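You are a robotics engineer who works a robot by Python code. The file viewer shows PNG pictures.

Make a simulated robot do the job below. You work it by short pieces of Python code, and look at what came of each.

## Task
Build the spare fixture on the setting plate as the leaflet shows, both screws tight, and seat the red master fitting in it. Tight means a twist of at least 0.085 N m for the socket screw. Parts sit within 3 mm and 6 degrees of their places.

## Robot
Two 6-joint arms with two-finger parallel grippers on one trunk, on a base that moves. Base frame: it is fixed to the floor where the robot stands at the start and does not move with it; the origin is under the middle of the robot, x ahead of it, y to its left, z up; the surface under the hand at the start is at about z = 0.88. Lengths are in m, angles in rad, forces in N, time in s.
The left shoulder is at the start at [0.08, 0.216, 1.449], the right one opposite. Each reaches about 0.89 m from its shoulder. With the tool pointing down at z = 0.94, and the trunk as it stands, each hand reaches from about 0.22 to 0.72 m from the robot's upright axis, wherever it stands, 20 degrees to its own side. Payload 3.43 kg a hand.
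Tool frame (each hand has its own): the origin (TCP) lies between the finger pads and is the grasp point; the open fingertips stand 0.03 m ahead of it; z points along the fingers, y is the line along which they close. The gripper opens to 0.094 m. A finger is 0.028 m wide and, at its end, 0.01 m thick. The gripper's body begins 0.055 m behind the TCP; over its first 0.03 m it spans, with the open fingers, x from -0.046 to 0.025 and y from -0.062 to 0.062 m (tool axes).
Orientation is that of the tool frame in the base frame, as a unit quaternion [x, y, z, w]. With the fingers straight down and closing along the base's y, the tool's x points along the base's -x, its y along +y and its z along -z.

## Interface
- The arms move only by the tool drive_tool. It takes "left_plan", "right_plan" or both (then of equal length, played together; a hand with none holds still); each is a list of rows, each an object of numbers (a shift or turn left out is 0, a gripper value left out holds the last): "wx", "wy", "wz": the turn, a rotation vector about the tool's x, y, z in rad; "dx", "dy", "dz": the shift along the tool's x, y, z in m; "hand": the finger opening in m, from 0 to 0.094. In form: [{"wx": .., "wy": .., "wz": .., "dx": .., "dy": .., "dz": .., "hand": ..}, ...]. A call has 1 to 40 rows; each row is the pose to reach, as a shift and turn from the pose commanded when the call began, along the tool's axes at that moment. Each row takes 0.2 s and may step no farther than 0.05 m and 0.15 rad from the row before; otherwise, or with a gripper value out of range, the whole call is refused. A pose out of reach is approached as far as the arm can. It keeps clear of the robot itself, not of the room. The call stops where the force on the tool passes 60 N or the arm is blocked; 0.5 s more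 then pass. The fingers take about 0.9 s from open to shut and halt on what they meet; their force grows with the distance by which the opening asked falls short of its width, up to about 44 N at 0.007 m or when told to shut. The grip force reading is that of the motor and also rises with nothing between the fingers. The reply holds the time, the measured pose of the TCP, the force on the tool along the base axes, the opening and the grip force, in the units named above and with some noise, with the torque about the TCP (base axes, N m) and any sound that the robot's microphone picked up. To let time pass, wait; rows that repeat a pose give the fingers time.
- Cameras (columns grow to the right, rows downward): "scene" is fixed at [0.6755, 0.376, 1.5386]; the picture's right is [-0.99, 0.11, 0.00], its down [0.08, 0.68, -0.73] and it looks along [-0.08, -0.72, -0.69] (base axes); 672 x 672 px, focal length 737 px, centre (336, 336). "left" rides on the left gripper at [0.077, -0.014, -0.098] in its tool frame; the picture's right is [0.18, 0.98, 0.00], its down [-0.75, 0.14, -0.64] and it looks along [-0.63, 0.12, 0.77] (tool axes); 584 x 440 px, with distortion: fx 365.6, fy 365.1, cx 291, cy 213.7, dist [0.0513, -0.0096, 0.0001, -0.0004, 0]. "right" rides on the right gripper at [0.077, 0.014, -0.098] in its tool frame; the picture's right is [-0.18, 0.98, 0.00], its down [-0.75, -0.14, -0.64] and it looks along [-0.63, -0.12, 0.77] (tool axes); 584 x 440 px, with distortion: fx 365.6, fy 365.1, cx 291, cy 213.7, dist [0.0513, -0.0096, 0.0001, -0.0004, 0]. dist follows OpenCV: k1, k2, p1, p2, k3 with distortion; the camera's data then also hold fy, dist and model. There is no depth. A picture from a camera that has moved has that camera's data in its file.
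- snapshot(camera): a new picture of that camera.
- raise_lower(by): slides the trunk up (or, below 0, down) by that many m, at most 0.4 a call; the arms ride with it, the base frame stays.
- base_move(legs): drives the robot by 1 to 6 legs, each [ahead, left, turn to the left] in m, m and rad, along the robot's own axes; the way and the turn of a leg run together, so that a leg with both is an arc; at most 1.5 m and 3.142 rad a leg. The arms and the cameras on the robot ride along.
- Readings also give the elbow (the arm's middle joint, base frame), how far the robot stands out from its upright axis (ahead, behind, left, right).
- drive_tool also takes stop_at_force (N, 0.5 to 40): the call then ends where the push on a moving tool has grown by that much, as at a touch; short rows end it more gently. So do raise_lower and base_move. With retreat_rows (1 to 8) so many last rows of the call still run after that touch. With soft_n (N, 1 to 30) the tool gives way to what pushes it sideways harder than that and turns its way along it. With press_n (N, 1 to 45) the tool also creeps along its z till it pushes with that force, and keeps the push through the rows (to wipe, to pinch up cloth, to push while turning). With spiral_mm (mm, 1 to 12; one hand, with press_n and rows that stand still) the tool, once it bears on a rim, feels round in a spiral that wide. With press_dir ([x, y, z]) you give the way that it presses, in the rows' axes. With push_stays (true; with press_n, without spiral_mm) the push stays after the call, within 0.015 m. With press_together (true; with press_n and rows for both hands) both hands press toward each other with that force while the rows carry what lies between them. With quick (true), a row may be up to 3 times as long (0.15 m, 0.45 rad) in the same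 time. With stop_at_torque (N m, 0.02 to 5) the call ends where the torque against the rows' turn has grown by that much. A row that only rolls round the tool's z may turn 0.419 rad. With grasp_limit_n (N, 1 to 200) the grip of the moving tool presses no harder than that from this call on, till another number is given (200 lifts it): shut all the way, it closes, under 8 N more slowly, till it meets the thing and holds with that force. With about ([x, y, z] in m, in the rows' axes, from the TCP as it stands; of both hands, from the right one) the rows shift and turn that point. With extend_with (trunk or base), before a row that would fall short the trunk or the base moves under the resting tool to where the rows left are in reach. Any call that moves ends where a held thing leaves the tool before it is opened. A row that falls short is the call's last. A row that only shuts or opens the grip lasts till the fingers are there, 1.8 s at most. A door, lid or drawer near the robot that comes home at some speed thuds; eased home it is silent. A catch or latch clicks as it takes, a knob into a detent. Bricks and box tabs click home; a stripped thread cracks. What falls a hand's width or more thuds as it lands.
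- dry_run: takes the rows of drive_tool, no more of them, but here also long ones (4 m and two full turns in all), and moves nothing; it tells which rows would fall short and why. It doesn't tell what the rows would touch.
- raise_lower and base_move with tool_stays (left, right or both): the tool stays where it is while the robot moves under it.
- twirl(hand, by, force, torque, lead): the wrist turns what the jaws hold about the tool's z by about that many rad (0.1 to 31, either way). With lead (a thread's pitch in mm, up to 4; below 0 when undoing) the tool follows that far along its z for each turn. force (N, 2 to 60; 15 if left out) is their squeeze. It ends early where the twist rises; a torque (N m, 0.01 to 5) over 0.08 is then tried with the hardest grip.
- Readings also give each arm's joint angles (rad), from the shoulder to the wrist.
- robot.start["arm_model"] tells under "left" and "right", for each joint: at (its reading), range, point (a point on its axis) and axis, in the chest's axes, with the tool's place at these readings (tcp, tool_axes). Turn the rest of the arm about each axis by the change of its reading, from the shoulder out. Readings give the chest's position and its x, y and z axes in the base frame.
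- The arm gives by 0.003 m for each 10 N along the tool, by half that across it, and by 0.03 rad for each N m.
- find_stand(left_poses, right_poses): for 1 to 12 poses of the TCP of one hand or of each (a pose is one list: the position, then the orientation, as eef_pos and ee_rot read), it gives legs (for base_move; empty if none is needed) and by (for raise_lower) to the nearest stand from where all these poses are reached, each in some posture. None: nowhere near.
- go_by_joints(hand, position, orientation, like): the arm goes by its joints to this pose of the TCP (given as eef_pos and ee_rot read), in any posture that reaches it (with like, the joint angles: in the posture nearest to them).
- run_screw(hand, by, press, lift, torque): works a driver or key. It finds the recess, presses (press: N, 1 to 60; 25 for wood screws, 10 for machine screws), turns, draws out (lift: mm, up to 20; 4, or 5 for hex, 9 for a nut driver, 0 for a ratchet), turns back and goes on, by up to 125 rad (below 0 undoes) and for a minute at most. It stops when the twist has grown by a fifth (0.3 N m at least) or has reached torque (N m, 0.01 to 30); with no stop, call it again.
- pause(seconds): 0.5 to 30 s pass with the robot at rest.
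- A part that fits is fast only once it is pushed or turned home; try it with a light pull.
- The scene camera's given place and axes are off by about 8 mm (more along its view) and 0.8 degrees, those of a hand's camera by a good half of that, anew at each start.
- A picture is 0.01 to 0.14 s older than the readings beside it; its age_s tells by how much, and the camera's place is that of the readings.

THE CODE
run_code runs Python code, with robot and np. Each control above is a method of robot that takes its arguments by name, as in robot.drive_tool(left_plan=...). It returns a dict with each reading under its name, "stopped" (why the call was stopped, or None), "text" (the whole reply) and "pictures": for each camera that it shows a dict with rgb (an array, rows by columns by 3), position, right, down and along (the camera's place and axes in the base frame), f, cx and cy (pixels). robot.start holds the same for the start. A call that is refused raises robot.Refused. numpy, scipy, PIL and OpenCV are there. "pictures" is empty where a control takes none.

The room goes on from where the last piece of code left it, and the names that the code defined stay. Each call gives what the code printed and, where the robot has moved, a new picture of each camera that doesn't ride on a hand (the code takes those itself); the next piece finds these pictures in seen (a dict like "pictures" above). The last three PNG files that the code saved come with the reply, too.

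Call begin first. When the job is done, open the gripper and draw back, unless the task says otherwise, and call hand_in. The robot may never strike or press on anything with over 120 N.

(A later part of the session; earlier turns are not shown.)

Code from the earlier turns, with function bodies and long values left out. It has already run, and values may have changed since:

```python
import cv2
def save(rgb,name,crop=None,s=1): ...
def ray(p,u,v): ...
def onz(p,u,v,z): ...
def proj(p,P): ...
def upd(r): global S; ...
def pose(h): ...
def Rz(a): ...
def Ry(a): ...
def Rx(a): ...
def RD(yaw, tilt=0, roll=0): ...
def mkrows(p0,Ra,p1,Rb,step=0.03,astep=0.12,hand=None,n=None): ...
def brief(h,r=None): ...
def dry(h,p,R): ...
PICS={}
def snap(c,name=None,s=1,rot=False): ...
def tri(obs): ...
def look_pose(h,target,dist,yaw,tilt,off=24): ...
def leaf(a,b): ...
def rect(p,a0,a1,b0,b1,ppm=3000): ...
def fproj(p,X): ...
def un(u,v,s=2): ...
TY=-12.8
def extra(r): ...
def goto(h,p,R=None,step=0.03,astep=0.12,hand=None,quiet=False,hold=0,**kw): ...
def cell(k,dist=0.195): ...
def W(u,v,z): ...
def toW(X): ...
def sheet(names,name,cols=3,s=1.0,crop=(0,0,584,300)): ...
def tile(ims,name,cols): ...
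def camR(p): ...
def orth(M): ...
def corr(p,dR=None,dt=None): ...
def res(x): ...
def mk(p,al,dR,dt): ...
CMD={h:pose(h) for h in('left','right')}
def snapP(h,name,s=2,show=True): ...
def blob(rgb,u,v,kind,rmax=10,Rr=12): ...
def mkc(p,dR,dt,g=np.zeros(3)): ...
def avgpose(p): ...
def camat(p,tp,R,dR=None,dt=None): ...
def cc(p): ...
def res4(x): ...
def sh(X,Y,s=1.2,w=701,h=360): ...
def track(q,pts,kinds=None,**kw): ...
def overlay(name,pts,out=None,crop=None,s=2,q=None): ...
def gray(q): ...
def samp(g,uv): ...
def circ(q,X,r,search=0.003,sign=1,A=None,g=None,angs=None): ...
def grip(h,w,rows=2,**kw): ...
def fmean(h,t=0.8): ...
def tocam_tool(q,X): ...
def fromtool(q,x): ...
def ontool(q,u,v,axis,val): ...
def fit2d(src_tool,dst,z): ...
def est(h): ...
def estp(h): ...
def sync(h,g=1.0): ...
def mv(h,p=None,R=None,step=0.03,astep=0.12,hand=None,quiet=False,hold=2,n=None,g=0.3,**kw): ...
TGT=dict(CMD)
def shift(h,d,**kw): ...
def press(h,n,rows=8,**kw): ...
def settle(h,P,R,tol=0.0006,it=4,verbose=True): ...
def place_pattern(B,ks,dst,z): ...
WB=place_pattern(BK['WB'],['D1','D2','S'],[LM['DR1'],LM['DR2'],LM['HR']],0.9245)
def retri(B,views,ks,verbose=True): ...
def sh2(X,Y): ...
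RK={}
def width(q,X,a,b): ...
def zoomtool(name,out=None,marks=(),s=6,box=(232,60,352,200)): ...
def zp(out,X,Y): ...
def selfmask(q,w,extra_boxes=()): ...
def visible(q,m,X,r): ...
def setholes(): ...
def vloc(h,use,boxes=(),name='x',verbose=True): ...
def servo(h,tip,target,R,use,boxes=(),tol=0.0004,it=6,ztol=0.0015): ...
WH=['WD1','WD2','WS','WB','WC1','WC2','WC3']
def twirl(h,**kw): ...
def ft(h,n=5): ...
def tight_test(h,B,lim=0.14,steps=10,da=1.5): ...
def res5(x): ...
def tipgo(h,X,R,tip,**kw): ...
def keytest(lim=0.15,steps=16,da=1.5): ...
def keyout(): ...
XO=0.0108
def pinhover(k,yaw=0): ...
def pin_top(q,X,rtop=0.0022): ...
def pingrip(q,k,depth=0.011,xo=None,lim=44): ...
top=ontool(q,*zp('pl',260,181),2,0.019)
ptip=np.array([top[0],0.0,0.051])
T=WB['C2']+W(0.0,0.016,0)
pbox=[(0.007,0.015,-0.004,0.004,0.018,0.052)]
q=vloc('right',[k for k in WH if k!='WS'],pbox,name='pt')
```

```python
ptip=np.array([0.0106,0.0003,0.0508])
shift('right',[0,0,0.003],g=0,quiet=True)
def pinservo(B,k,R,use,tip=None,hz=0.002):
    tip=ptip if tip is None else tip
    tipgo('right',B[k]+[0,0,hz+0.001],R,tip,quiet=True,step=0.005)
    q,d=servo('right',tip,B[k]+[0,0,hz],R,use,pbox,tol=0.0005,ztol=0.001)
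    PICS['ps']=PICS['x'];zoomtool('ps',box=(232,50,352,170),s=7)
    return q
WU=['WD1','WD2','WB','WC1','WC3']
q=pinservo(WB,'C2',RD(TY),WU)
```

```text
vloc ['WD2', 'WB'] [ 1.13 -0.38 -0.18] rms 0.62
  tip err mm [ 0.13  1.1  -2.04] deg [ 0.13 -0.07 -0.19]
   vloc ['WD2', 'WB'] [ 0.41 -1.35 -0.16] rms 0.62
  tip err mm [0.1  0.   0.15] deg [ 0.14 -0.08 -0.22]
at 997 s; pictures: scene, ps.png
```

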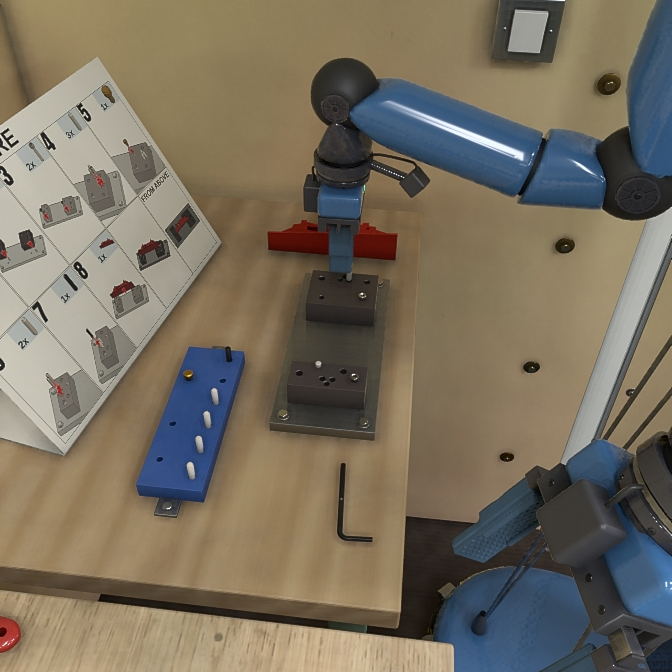

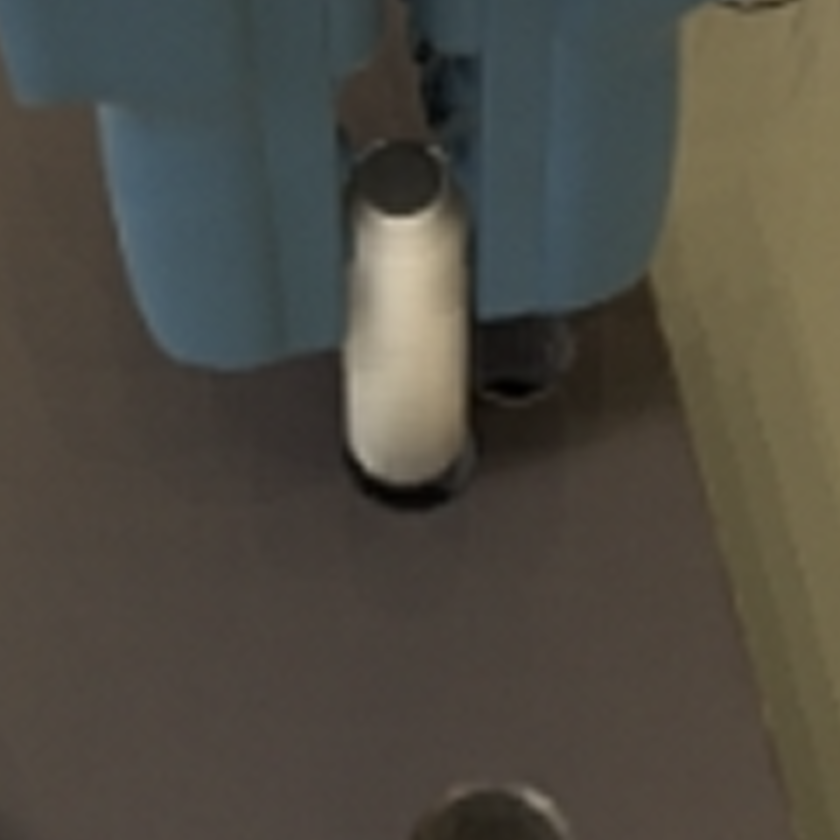

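```python
def pinpush(B,k,use,dist=0.018,f=6):
    r=mv('right',CMD['right'][0]+[0,0,-dist],step=0.0005,stop_at_force=f,hold=0)
    F=fmean('right');q=vloc('right',use,pbox,name='pi');print('F',F,'tip rel hole',toW(fromtool(q,ptip)-B[k])*1000)
    zoomtool('pi',box=(232,50,352,170),s=7)
    return (fromtool(q,ptip)-B[k])[2]
mv('right',CMD['right'][0]+W(0.0004,-0.0002,0),g=0,quiet=True)
dz=pinpush(WB,'C2',WU)
```

```text
right t=1005.3 p [ 0.5707 -0.3877  0.9615] ypr [-12.63  -0.03  -0.23] F [-1.2, 0.8, 0.4] T [0.02, 0.01, 0.0] w 0.0055 gf 27.3 stop: stopped in row 37 (right hand): the force on the tool changed by as much as was asked; the commanded pose now lies on the row's line, as far along as the tool got
   >> stopped in row 37 (right hand): the force on the tool changed by as much as was asked; the commanded pose now lies on the row's line, as far along as the tool got
   vloc ['WD2', 'WB'] [ 0.77 -0.94  0.21] rms 0.59
F [-0.24  0.21  0.7 ] tip rel hole [  0.5894  -0.4156 -13.543 ]
at 1006 s; pictures: scene, pi.png
```

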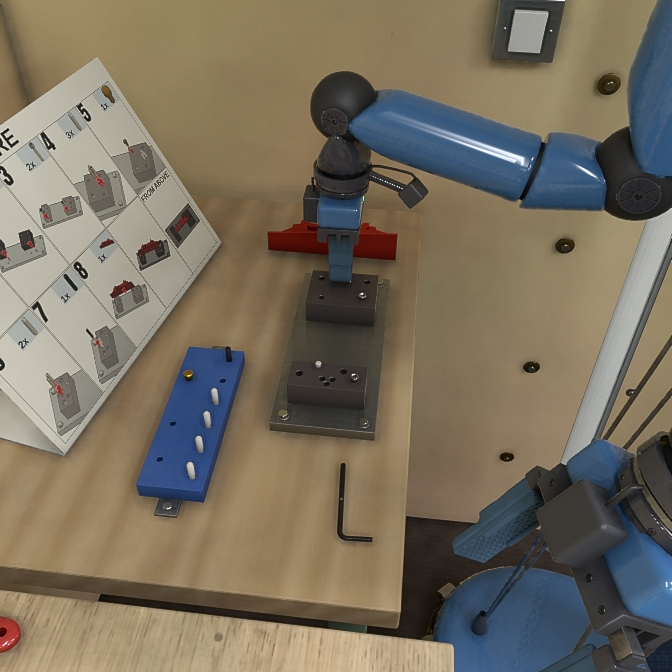

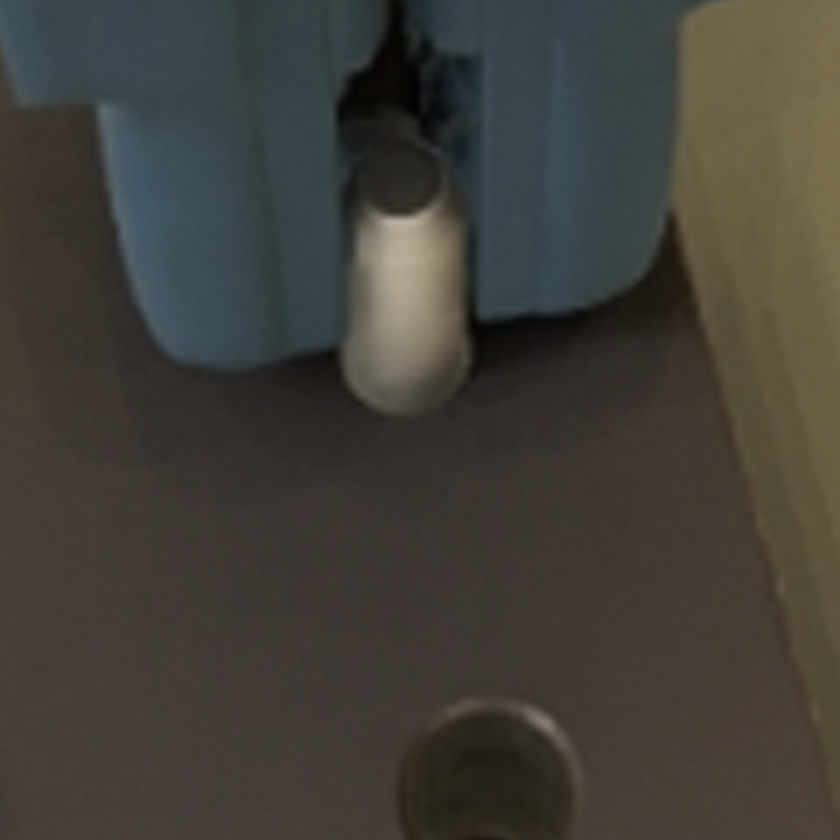

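```python
def pinfinish(B,k,use,n=15,w=0.012):
    r=press('right',n,rows=8)
    q=vloc('right',use,pbox,name='pi',verbose=False);print('pressed: tip rel hole',toW(fromtool(q,ptip)-B[k])*1000)
    a=zoomtool('pi',box=(252,70,332,170),s=6)
    grip('right',w)
    sync('right')
    mv('right',CMD['right'][0]+[0,0,0.028],CMD['right'][1],step=0.003,g=0,quiet=True);sync('right')
    snapP('right','pf',show=False);b=zoomtool('pf',box=(252,30,332,130),s=6)
    save(np.hstack([a,b]),'pf')
pinfinish(WB,'C2',WU)
mv('right',CMD['right'][0]+[0,0,0.015],quiet=True)
q=pinhover('P4');x=pingrip(q,'P4',lim=30)
```

```text
right t=1007.9 p [ 0.5708 -0.3875  0.9614] ypr [-12.63  -0.04  -0.34] F [-1.2, -0.6, 14.9] T [0.01, 0.2, 0.03] w 0.0055 gf 26.9 stop: None
pressed: tip rel hole [  0.6454  -0.3663 -13.7306]
right t=1009.8 p [ 0.5709 -0.3878  0.9614] ypr [-12.63   0.46  -0.05] F [-0.3, -0.2, 0.6] T [0.0, 0.01, 0.0] w 0.0125 gf 0.1 stop: None
pin [ 0.7627 -0.0399  0.9208] in tool [11.3659 -0.5963 32.5212] width px 16.877777777777776
  in tool [10.27 -0.38 19.89] w 17.5
  in tool [11.45 -0.57 19.71] w 17.8
  in tool [10.46  0.54 19.66] w 17.6
right t=1023.0 p [ 0.7448 -0.2106  0.9401] ypr [-12.63   0.09  -0.24] F [0.2, -0.4, -0.4] T [0.0, 0.01, 0.02] w 0.0055 gf 27.8 stop: None
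right t=1025.8 p [ 0.7452 -0.2087  0.9612] ypr [-12.63   0.09  -0.24] F [-0.6, 0.3, 0.5] T [0.02, -0.01, 0.0] w 0.0055 gf 26.8 stop: None
at 1026 s; pictures: scene, pg.png, pl.png, pgl.png
```

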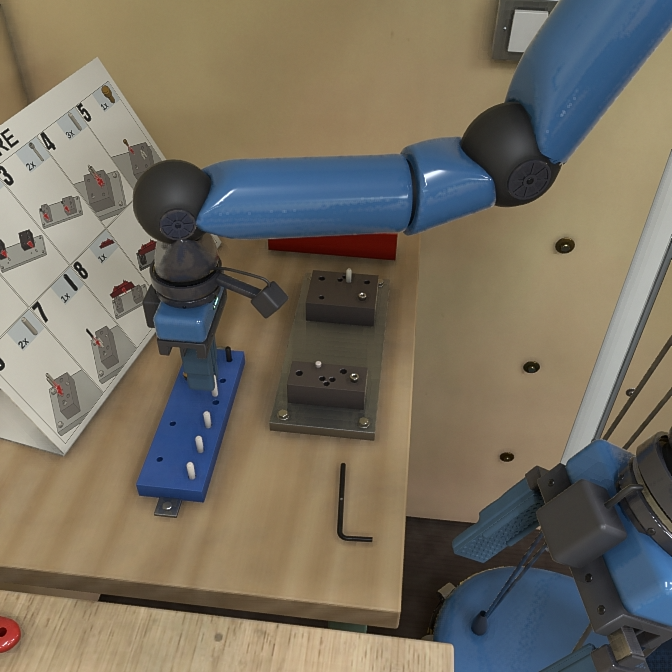

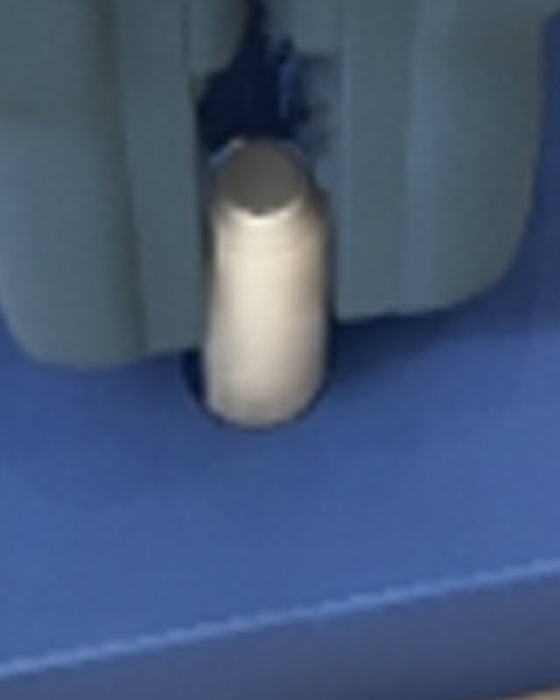

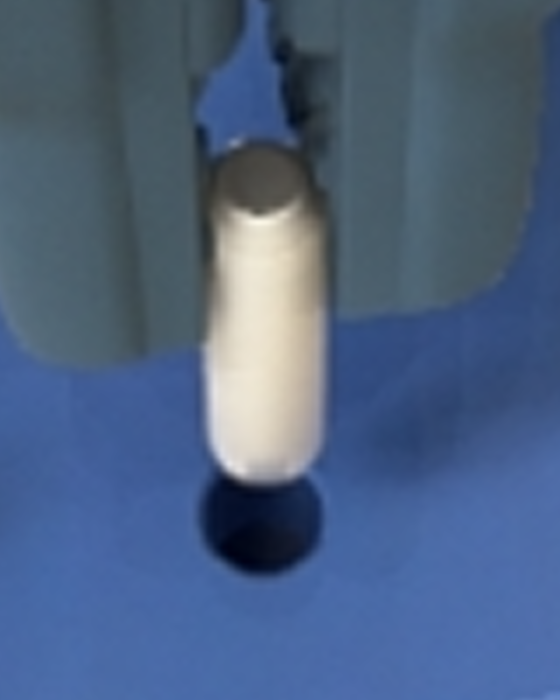

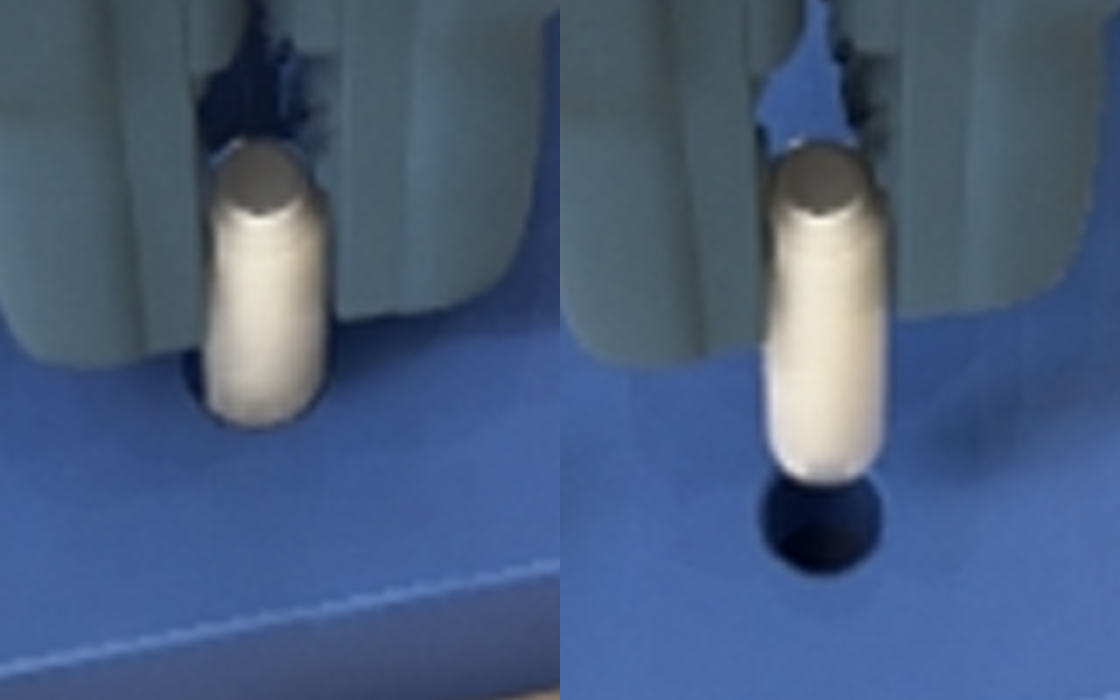

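```python
ptip=np.array([0.0110,0.0005,0.0508])
mv('right',CMD['right'][0]+[0,0,0.045],RD(TY),quiet=True)
tipgo('right',WB['C1']+[0,0,0.028],RD(TY),ptip,quiet=True)
WU=['WD1','WD2','WB','WC3']
q=pinservo(WB,'C1',RD(TY),WU)
```

```text
vloc ['WB'] [ 0.51 -0.84  0.07] rms 0.49
  tip err mm [ 0.43  0.64 -0.65] deg [-0.1   0.24  0.22]
   vloc ['WB'] [ 0.09 -1.18 -0.07] rms 0.53
  tip err mm [-0.49  0.46 -1.25] deg [-0.11  0.18  0.19]
   vloc ['WB'] [ 1.42 -0.64  0.17] rms 0.79
  tip err mm [ 0.12 -0.64 -0.18] deg [-0.09  0.17  0.21]
   vloc ['WB'] [ 1.43 -0.63  0.17] rms 0.8
  tip err mm [-0.07 -0.59 -0.13] deg [-0.09  0.17  0.21]
   vloc ['WB'] [ 0.59 -0.16  0.12] rms 0.32
  tip err mm [-0.13  0.57 -0.13] deg [-0.07  0.2   0.24]
   vloc ['WB'] [ 0.42 -0.95  0.04] rms 0.51
  tip err mm [-0.07 -0.57 -0.1 ] deg [-0.06  0.19  0.26]
   vloc ['WB'] [ 0.41 -0.96  0.04] rms 0.51
  tip err mm [-0.02 -0.51 -0.09] deg [-0.06  0.19  0.26]
at 1035 s; pictures: scene, ps.png
```

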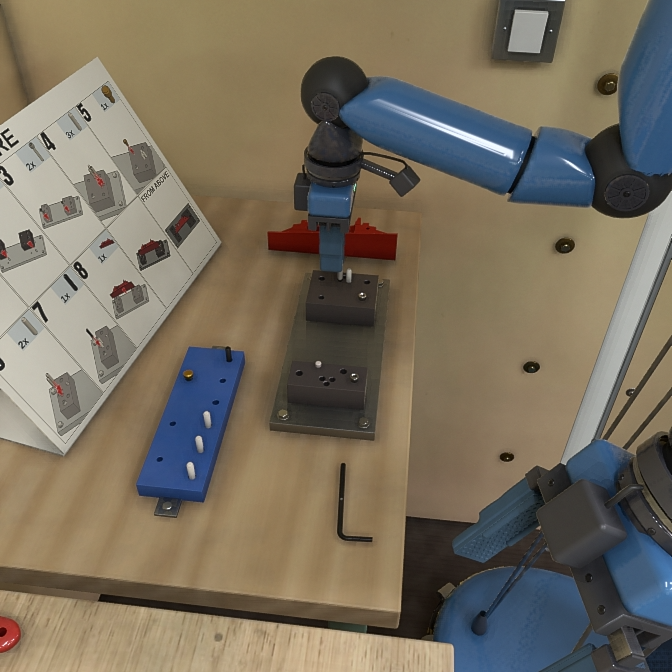

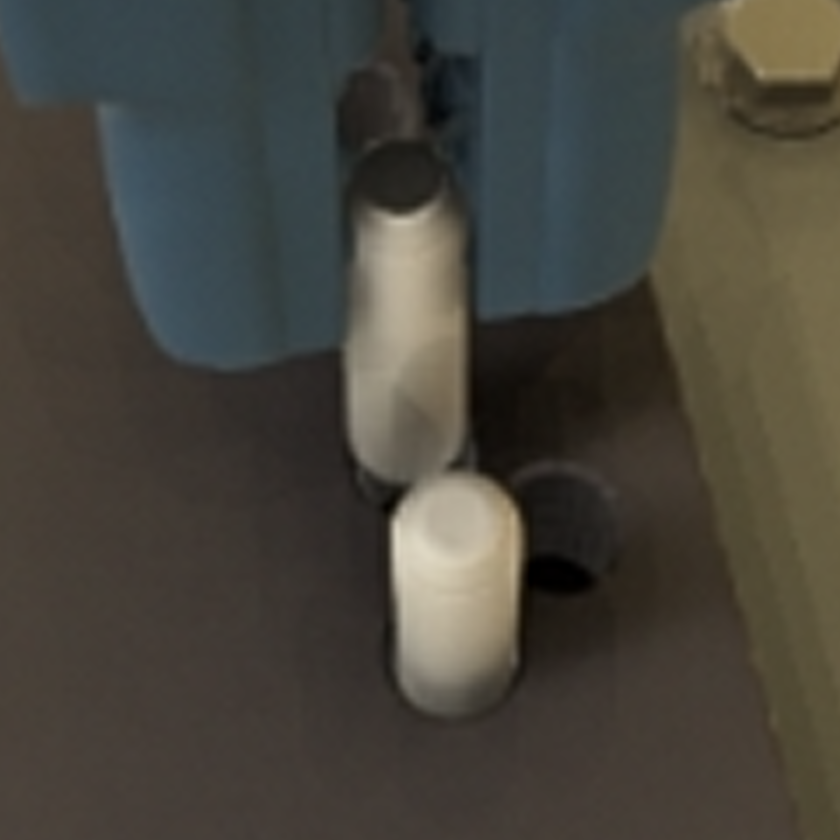

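```python
mv('right',CMD['right'][0]+W(0.0,-0.0003,0),g=0,quiet=True)
dz=pinpush(WB,'C1',WU)
if dz<-0.012: pinfinish(WB,'C1',WU)
```

```text
right t=1044.1 p [ 0.5806 -0.3928  0.9621] ypr [-13.09  -0.1    0.13] F [-0.1, -0.3, -0.4] T [-0.01, 0.01, 0.01] w 0.0055 gf 27.1 stop: stopped in row 37 (right hand): the force on the tool changed by as much as was asked; the commanded pose now lies on the row's line, as far along as the tool got
   >> stopped in row 37 (right hand): the force on the tool changed by as much as was asked; the commanded pose now lies on the row's line, as far along as the tool got
   vloc ['WD2', 'WB'] [ 0.52  0.35 -0.31] rms 0.44
F [ 0.16 -0.27  0.53] tip rel hole [ -0.5735  -0.4816 -13.2006]
right t=1046.6 p [ 0.5803 -0.3925  0.962 ] ypr [-12.97  -0.13  -0.1 ] F [0.3, -1.4, 13.7] T [0.06, 0.23, 0.0] w 0.0055 gf 27.6 stop: None
pressed: tip rel hole [ -0.4374  -0.3721 -13.4247]
right t=1048.4 p [ 0.581  -0.393   0.9619] ypr [-12.97   0.25   0.2 ] F [-0.9, 0.1, 0.0] T [-0.03, -0.01, -0.01] w 0.0126 gf 0.1 stop: None
at 1051 s; pictures: scene, pi.png, pf.png
```

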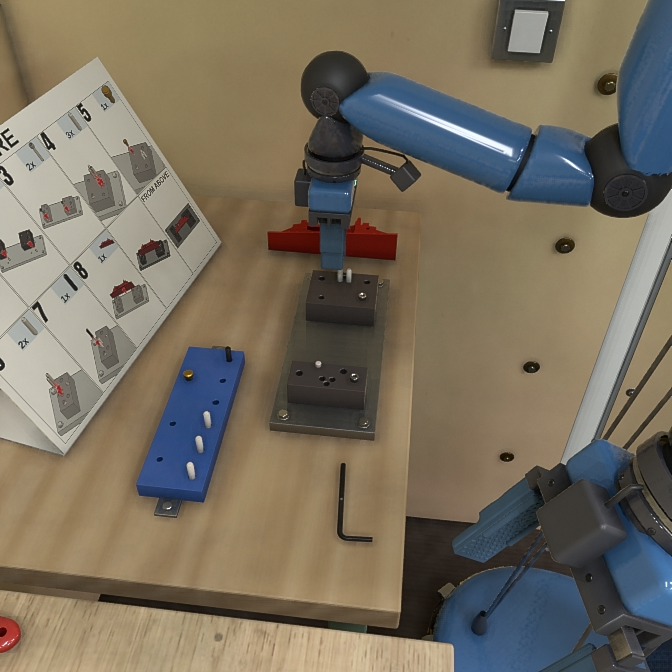

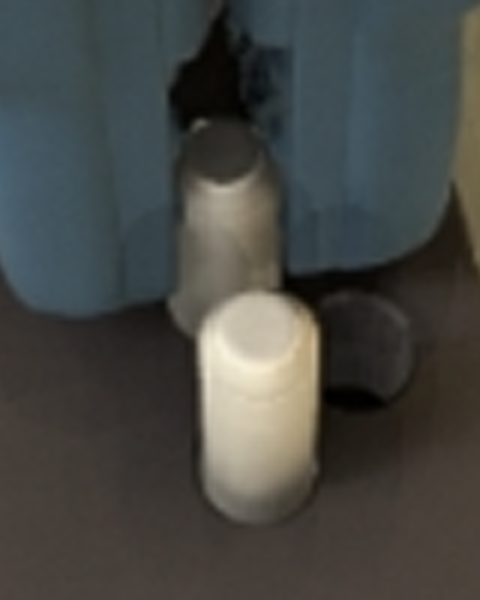

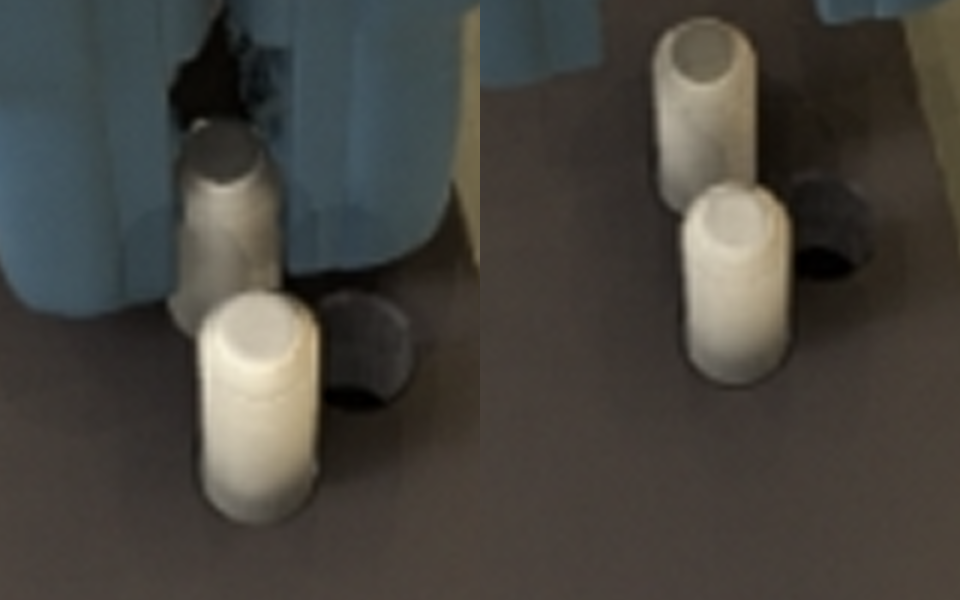

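```python
mv('right',CMD['right'][0]+[0,0,0.015],RD(TY),quiet=True)
XO=0.0116
q=pinhover('P3');x=pingrip(q,'P3',lim=30)
```

```text
pin [ 0.7625 -0.0053  0.9208] in tool [11.7838  0.1138 33.8255] width px 16.927777777777777
  in tool [11.21  0.13 19.56] w 17.7
right t=1060.7 p [ 0.7542 -0.1755  0.9397] ypr [-12.63  -0.2    0.25] F [-0.9, -0.3, 0.2] T [0.0, 0.03, 0.02] w 0.0054 gf 26.3 stop: None
right t=1063.6 p [ 0.7546 -0.1739  0.9611] ypr [-12.63  -0.2    0.25] F [1.0, 0.2, -0.1] T [0.01, 0.01, -0.02] w 0.0054 gf 27.1 stop: None
at 1064 s; pictures: scene, pg.png, pl.png, pgl.png
```

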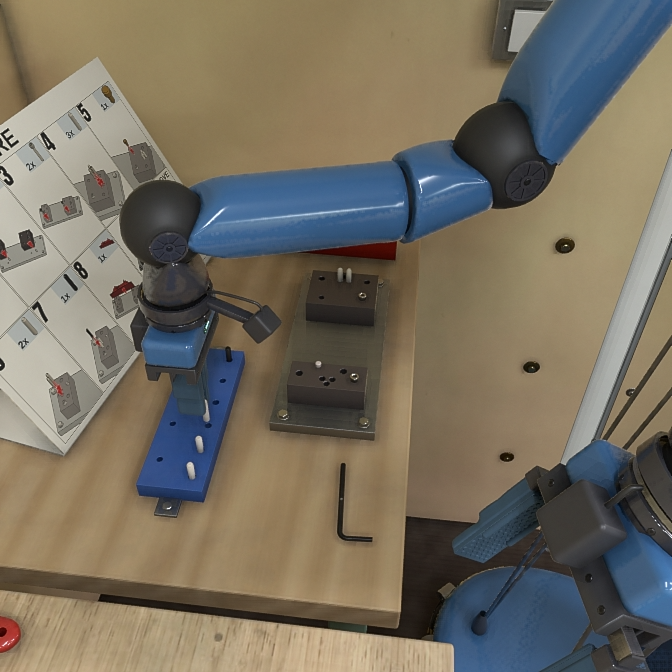

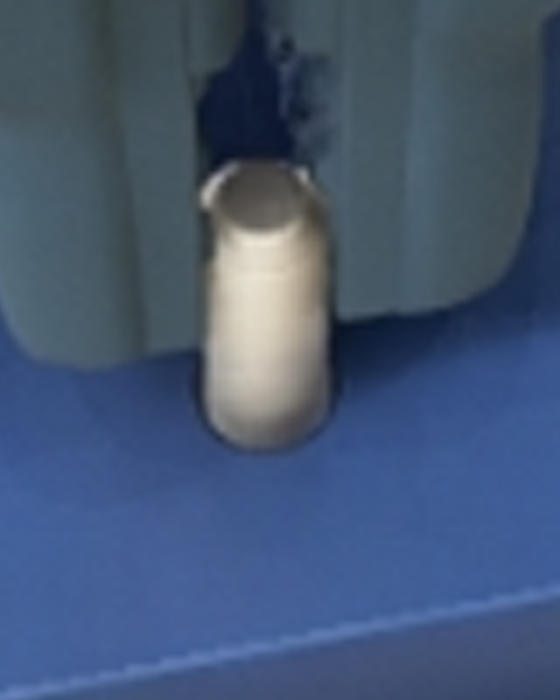

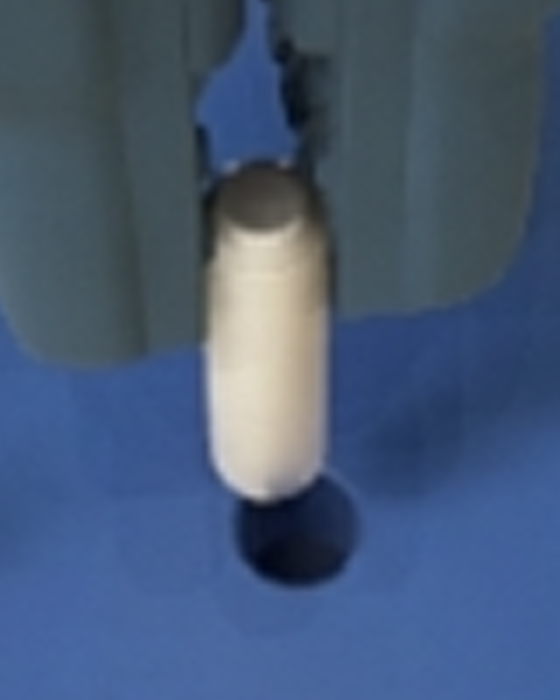

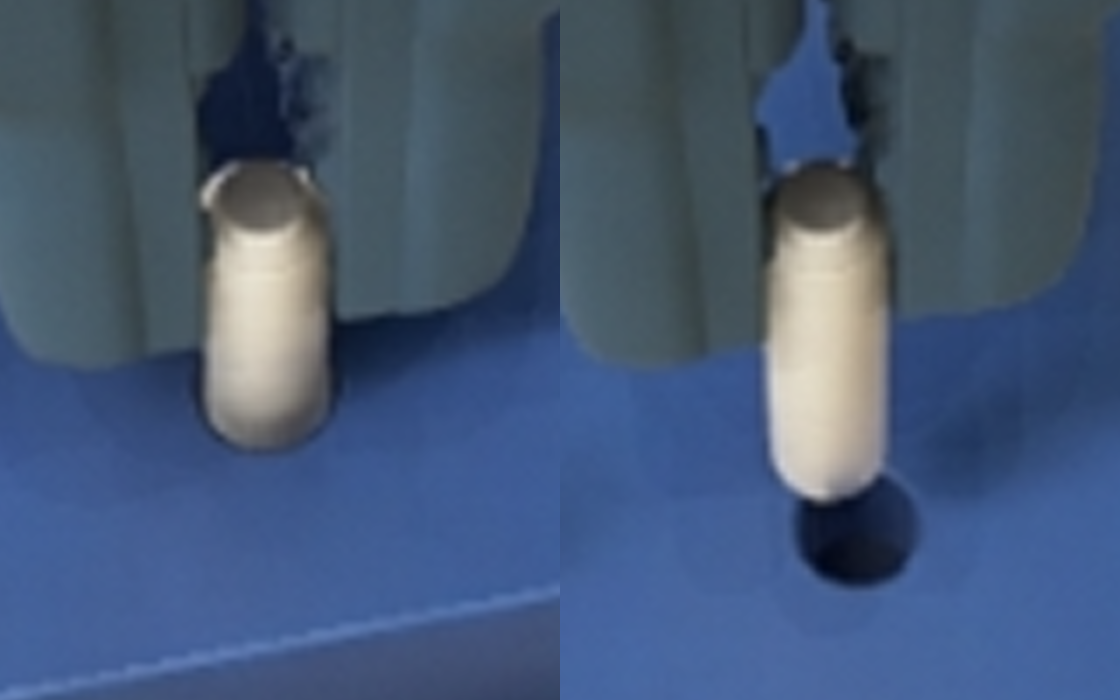

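```python
ptip=np.array([0.0117,0.0005,0.0511])
mv('right',CMD['right'][0]+[0,0,0.045],RD(TY),quiet=True)
tipgo('right',WB['C3']+W(0,0.04,0.035),RD(TY-60),ptip,quiet=True)
tipgo('right',WB['C3']+[0,0,0.028],RD(TY-90),ptip,quiet=True)
WU=['WD1','WD2','WB']
q=pinservo(WB,'C3',RD(TY-90),WU)
```

```text
vloc ['WD1', 'WD2'] [ 0.93 -0.17 -1.35] rms 1.05
  tip err mm [-0.53 -0.17 -0.4 ] deg [-0.19  0.12 -0.1 ]
   vloc ['WD1', 'WD2'] [ 0.7  -0.49 -1.38] rms 1.07
  tip err mm [ 0.18  0.09 -0.1 ] deg [-0.21  0.12 -0.1 ]
at 1071 s; pictures: scene, ps.png
```

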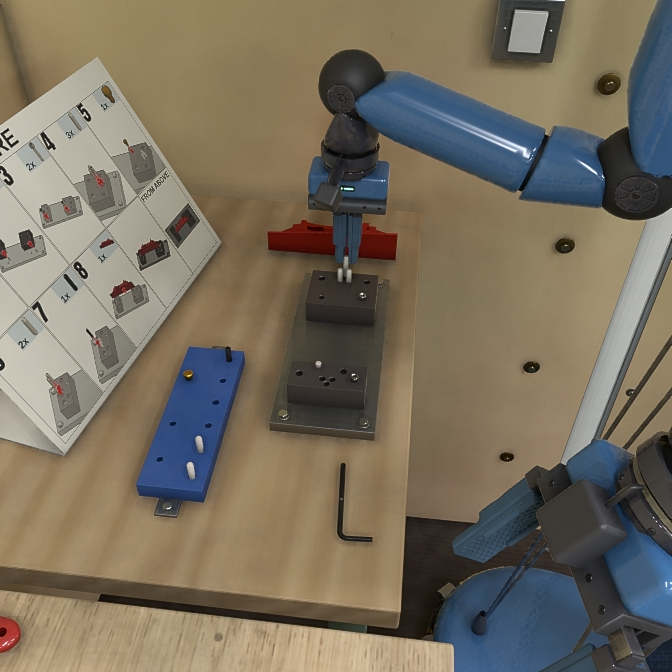

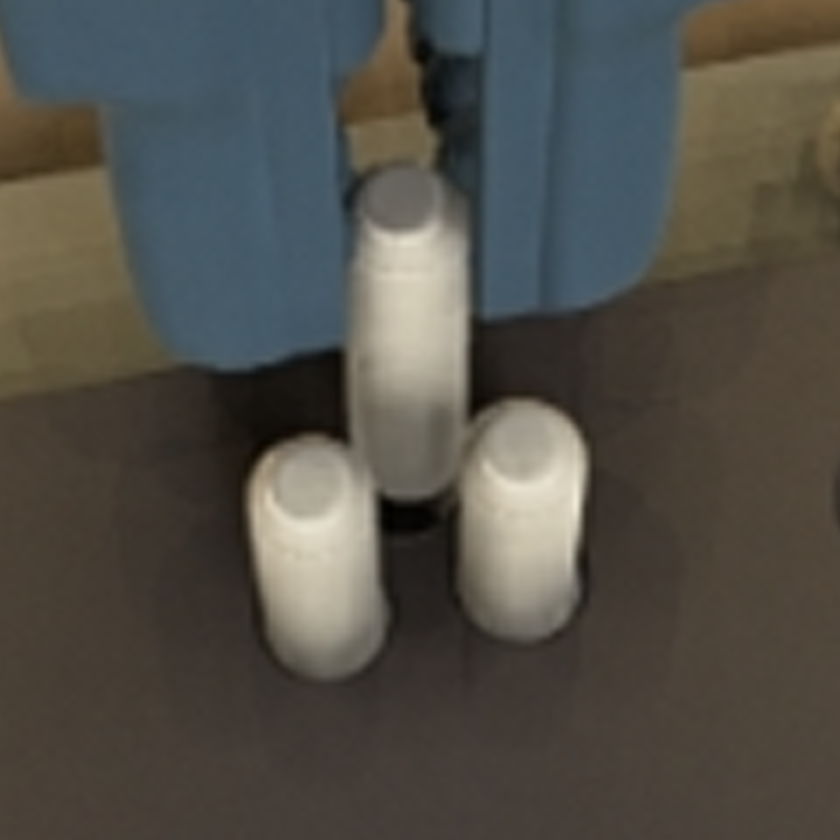

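```python
dz=pinpush(WB,'C3',WU)
if dz<-0.012: pinfinish(WB,'C3',WU)
```

```text
right t=1078.9 p [ 0.5613 -0.4048  0.9633] ypr [-102.66    0.02    0.16] F [0.0, 0.8, 0.2] T [0.0, -0.02, 0.02] w 0.0054 gf 26.7 stop: stopped in row 37 (right hand): the force on the tool changed by as much as was asked; the commanded pose now lies on the row's line, as far along as the tool got
   >> stopped in row 37 (right hand): the force on the tool changed by as much as was asked; the commanded pose now lies on the row's line, as far along as the tool got
   vloc ['WD1', 'WD2'] [ 0.82 -1.41 -1.18] rms 1.07
F [-0.38  0.36  0.75] tip rel hole [  0.3698  -0.3869 -13.3412]
right t=1081.4 p [ 0.5613 -0.4048  0.9632] ypr [-102.75    0.04    0.32] F [-0.6, -0.2, 13.8] T [0.13, 0.0, -0.02] w 0.0054 gf 27.1 stop: None
pressed: tip rel hole [  0.6334  -0.3672 -13.5246]
right t=1083.2 p [ 0.5617 -0.4051  0.9631] ypr [-102.75    0.41    0.04] F [0.4, 0.5, -0.6] T [-0.01, -0.01, -0.04] w 0.0126 gf 0.0 stop: None
at 1086 s; pictures: scene, pi.png, pf.png
```

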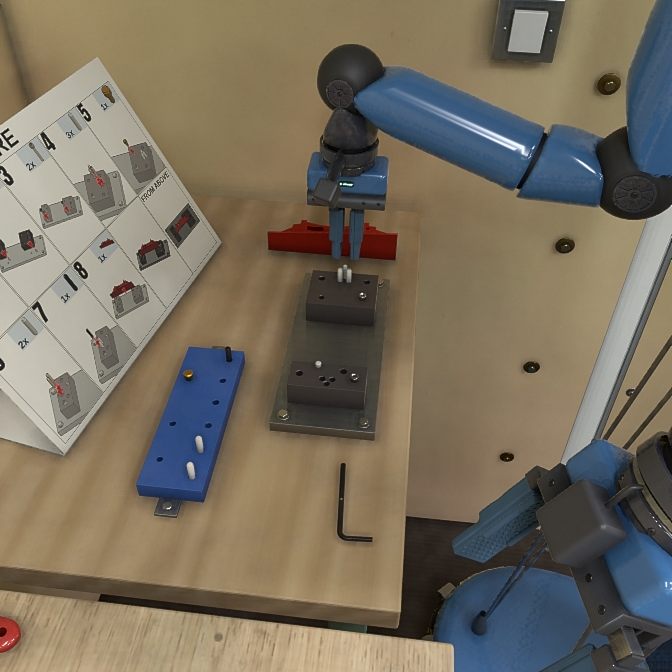

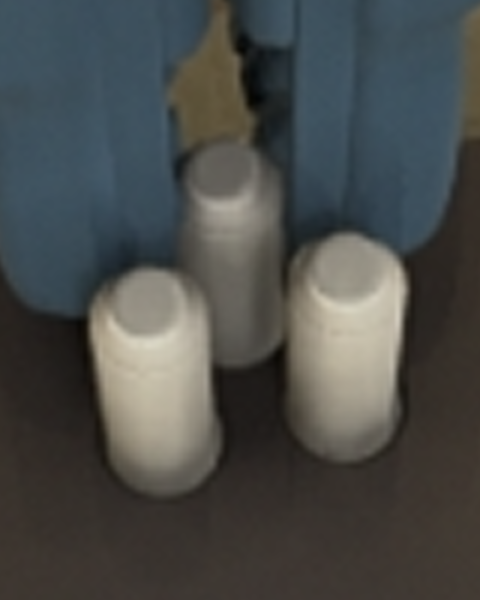

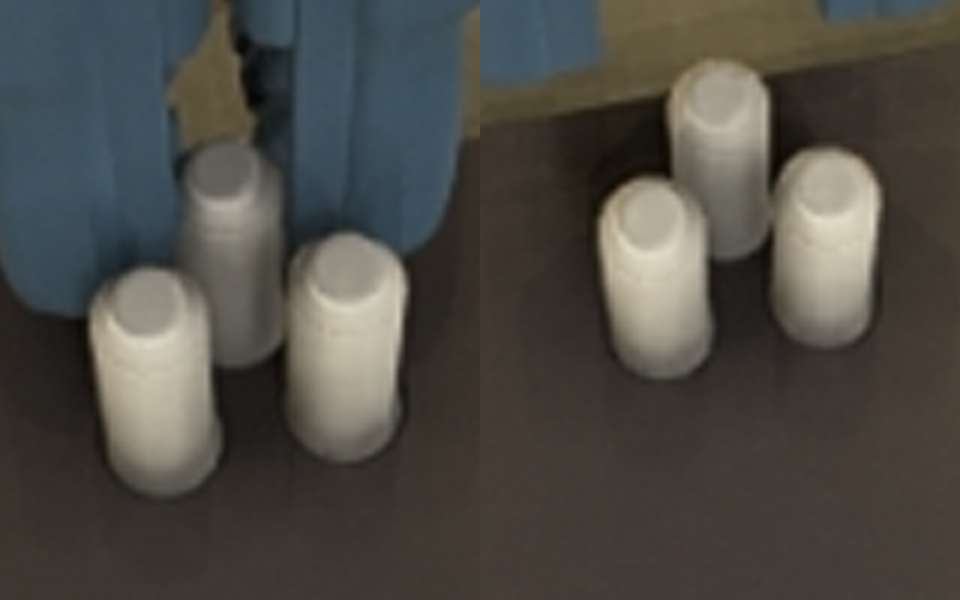

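```python
mv('right',CMD['right'][0]+[0,0,0.02],quiet=True)
mv('right',W(0.72,-0.15,1.0),RD(TY-20),quiet=True,hand=0.03)
X=RK['BT'].copy()
mv('right',X+[0,0,0.07],RD(TY),quiet=True)
mv('right',X+[0,0,0.036],RD(TY));settle('right',X+[0,0,0.036],RD(TY),it=2)
snapP('right','bh',show=False);q=cc('bh');zoomtool('bh',marks=[X,fromtool(q,[0,0,0.036])],box=(252,100,332,180),s=10);
save(PICS['o4l']['rgb'][60:110,460:520][::-1,::-1].copy(),'z',None,12)
```

```text
right t=1091.6 p [ 0.7685 -0.2478  0.944 ] ypr [-12.97  -0.23   0.03] F [0.5, 0.1, -0.3] T [-0.04, 0.02, 0.0] w 0.0301 gf 0.1 stop: None
  err mm [-2.13 -0.3   1.74] deg [0.08 0.16 0.11]
  err mm [-0.94 -0.43  1.  ] deg [0.04 0.18 0.12]
  err mm [ 0.2   1.19 -0.57] deg [-0.03 -0.36  0.07]
at 1093 s; pictures: scene, bh.png, z.png
```

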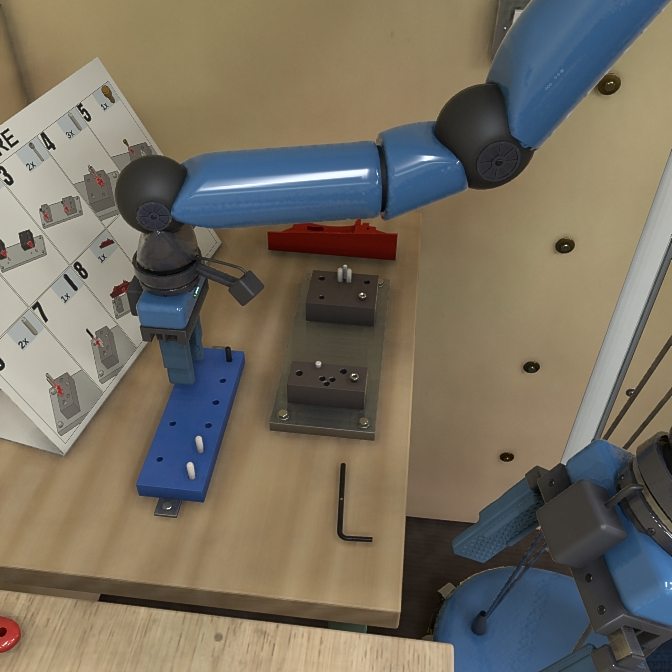

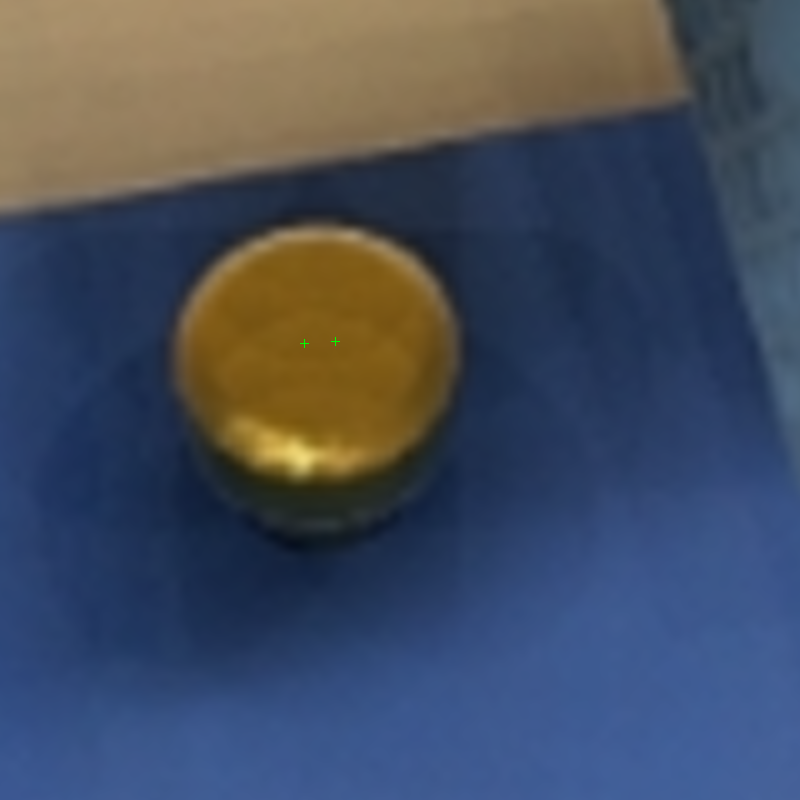

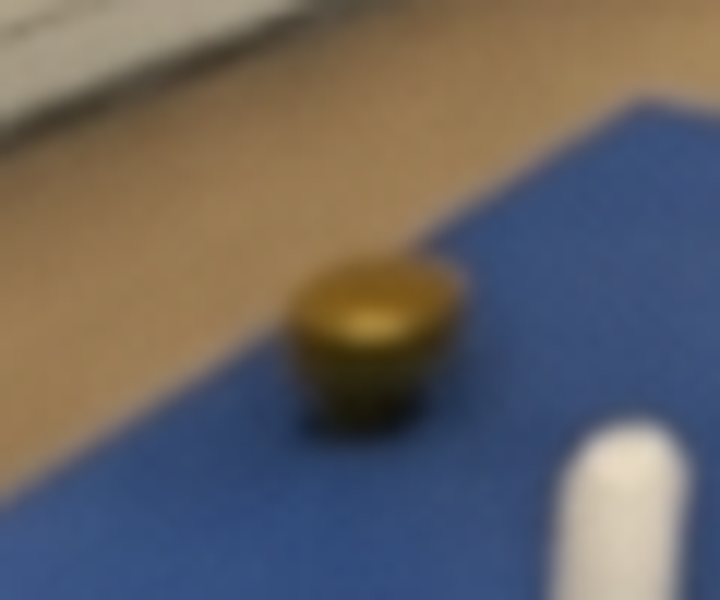

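```python
Y=onz(q,*zp('bh',317,339),0.9096);print(toW(Y))
Pg=Y+[0,0,0.0252]
mv('right',Pg,step=0.003,stop_at_force=4);settle('right',Pg,RD(TY),it=3)
grip('right',0.0,grasp_limit_n=25)
Pg,Rg=estp('right');print(toW(Pg))
snapP('right','bg',show=False);a=zoomtool('bg',box=(252,100,332,190),s=7)
mv('right',CMD['right'][0]+[0,0,0.02],RD(TY),g=0,step=0.002);sync('right',0.5)
snapP('right','bl',show=False);b=zoomtool('bl',box=(252,100,332,190),s=7);save(np.hstack([a,b]),'bgl')
```

```text
[ 0.8033 -0.0723  0.9096]
right t=1094.4 p [ 0.7663 -0.2486  0.9349] ypr [-12.86   0.23  -0.03] F [-1.1, -0.3, -0.8] T [-0.01, 0.0, 0.01] w 0.0301 gf 0.1 stop: None
  err mm [ 0.48  0.18 -0.24] deg [-0.02 -0.3   0.07]
right t=1096.2 p [ 0.7669 -0.2487  0.9356] ypr [-12.97   0.44  -0.17] F [0.5, 0.2, -0.6] T [-0.03, 0.01, 0.02] w 0.0103 gf 23.1 stop: None
[ 0.8033 -0.0733  0.935 ]
right t=1098.9 p [ 0.7681 -0.2485  0.9547] ypr [-12.97   0.44  -0.17] F [0.0, 0.3, -0.9] T [0.01, -0.02, -0.01] w 0.0103 gf 23.2 stop: None
at 1099 s; pictures: scene, bg.png, bl.png, bgl.png
```

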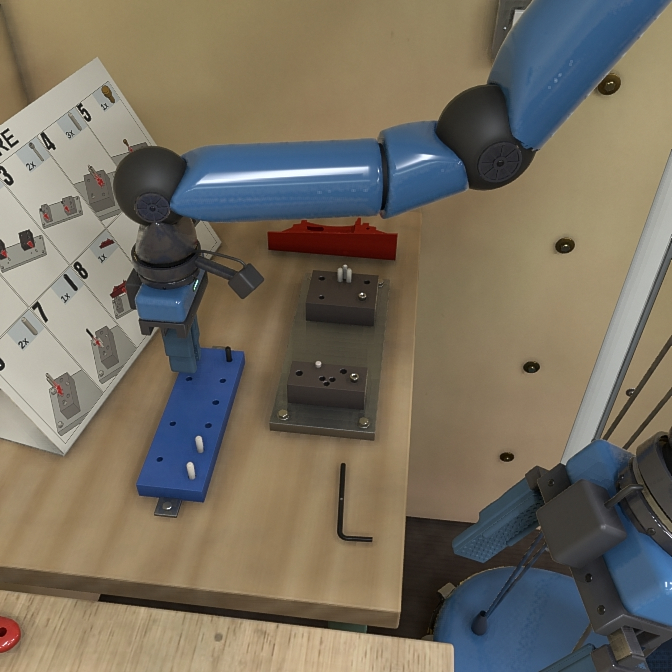

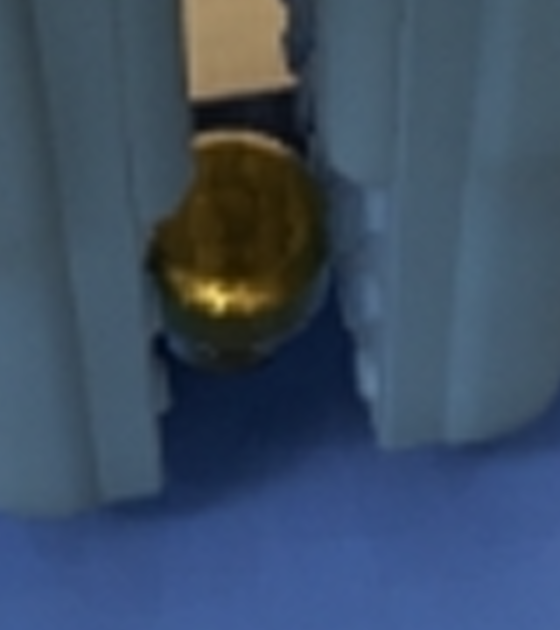

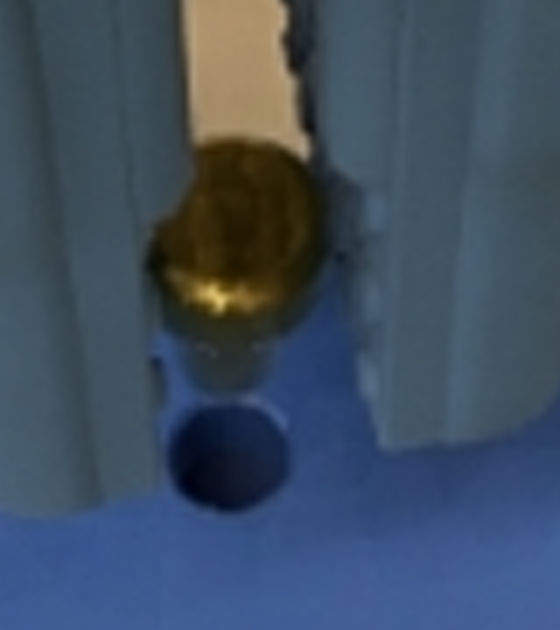

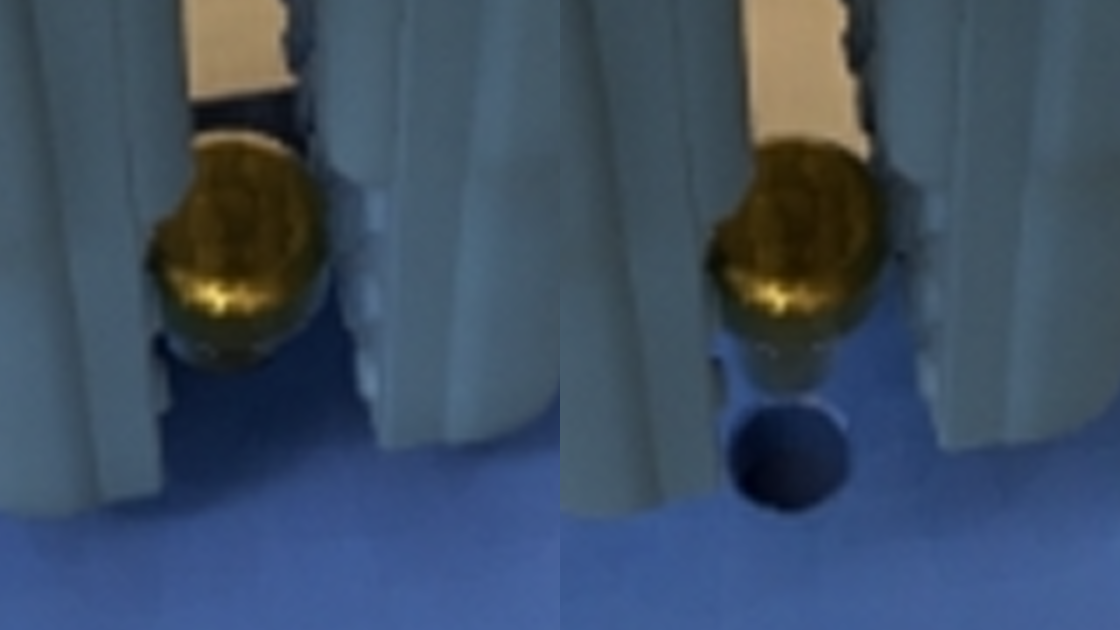

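```python
q=cc('bl')
print('top',ontool(q,*zp('bl',238,214),2,0.0254)*1000,'tip edge',ontool(q,*zp('bl',229,394),0,0.0025)*1000)
btip=np.array([0.0,0.0008,0.041])
mv('right',CMD['right'][0]+[0,0,0.05],RD(TY),quiet=True)
T=WB['B']+W(-0.016,0.0,0)
tipgo('right',T+[0,0,0.035],RD(TY),btip,quiet=True)
tipgo('right',T+[0,0,0.006],RD(TY),btip,quiet=True,step=0.01)
r=shift('right',[0,0,-0.012],step=0.0005,stop_at_force=1.6,hold=0)
print(fmean('right'))
bbox=[(-0.006,0.006,-0.006,0.006,0.024,0.043)]
q=vloc('right',['WD1','WD2','WB'],bbox,name='bt');print(toW(q['P']),'tip z in tool',q['P'][2]-0.9245)
zoomtool('bt',box=(232,80,352,200),s=7);
```

```text
top [ 0.1354 -0.3862 25.4   ] tip edge [ 2.5     0.859  41.5841]
right t=1106.2 p [ 0.583  -0.3524  0.967 ] ypr [-12.86  -0.21   0.14] F [-0.5, 0.5, 0.9] T [-0.01, -0.03, 0.0] w 0.0103 gf 23.0 stop: stopped in row 12 (right hand): the force on the tool changed by as much as was asked; the commanded pose now lies on the row's line, as far along as the tool got
   >> stopped in row 12 (right hand): the force on the tool changed by as much as was asked; the commanded pose now lies on the row's line, as far along as the tool got
[-0.35 -0.21  0.76]
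   vloc ['WD2'] [ 0.57 -0.37  0.12] rms 0.36
[ 0.6478 -0.2149  0.967 ] tip z in tool 0.04251691587257489
at 1107 s; pictures: scene, bt.png
```

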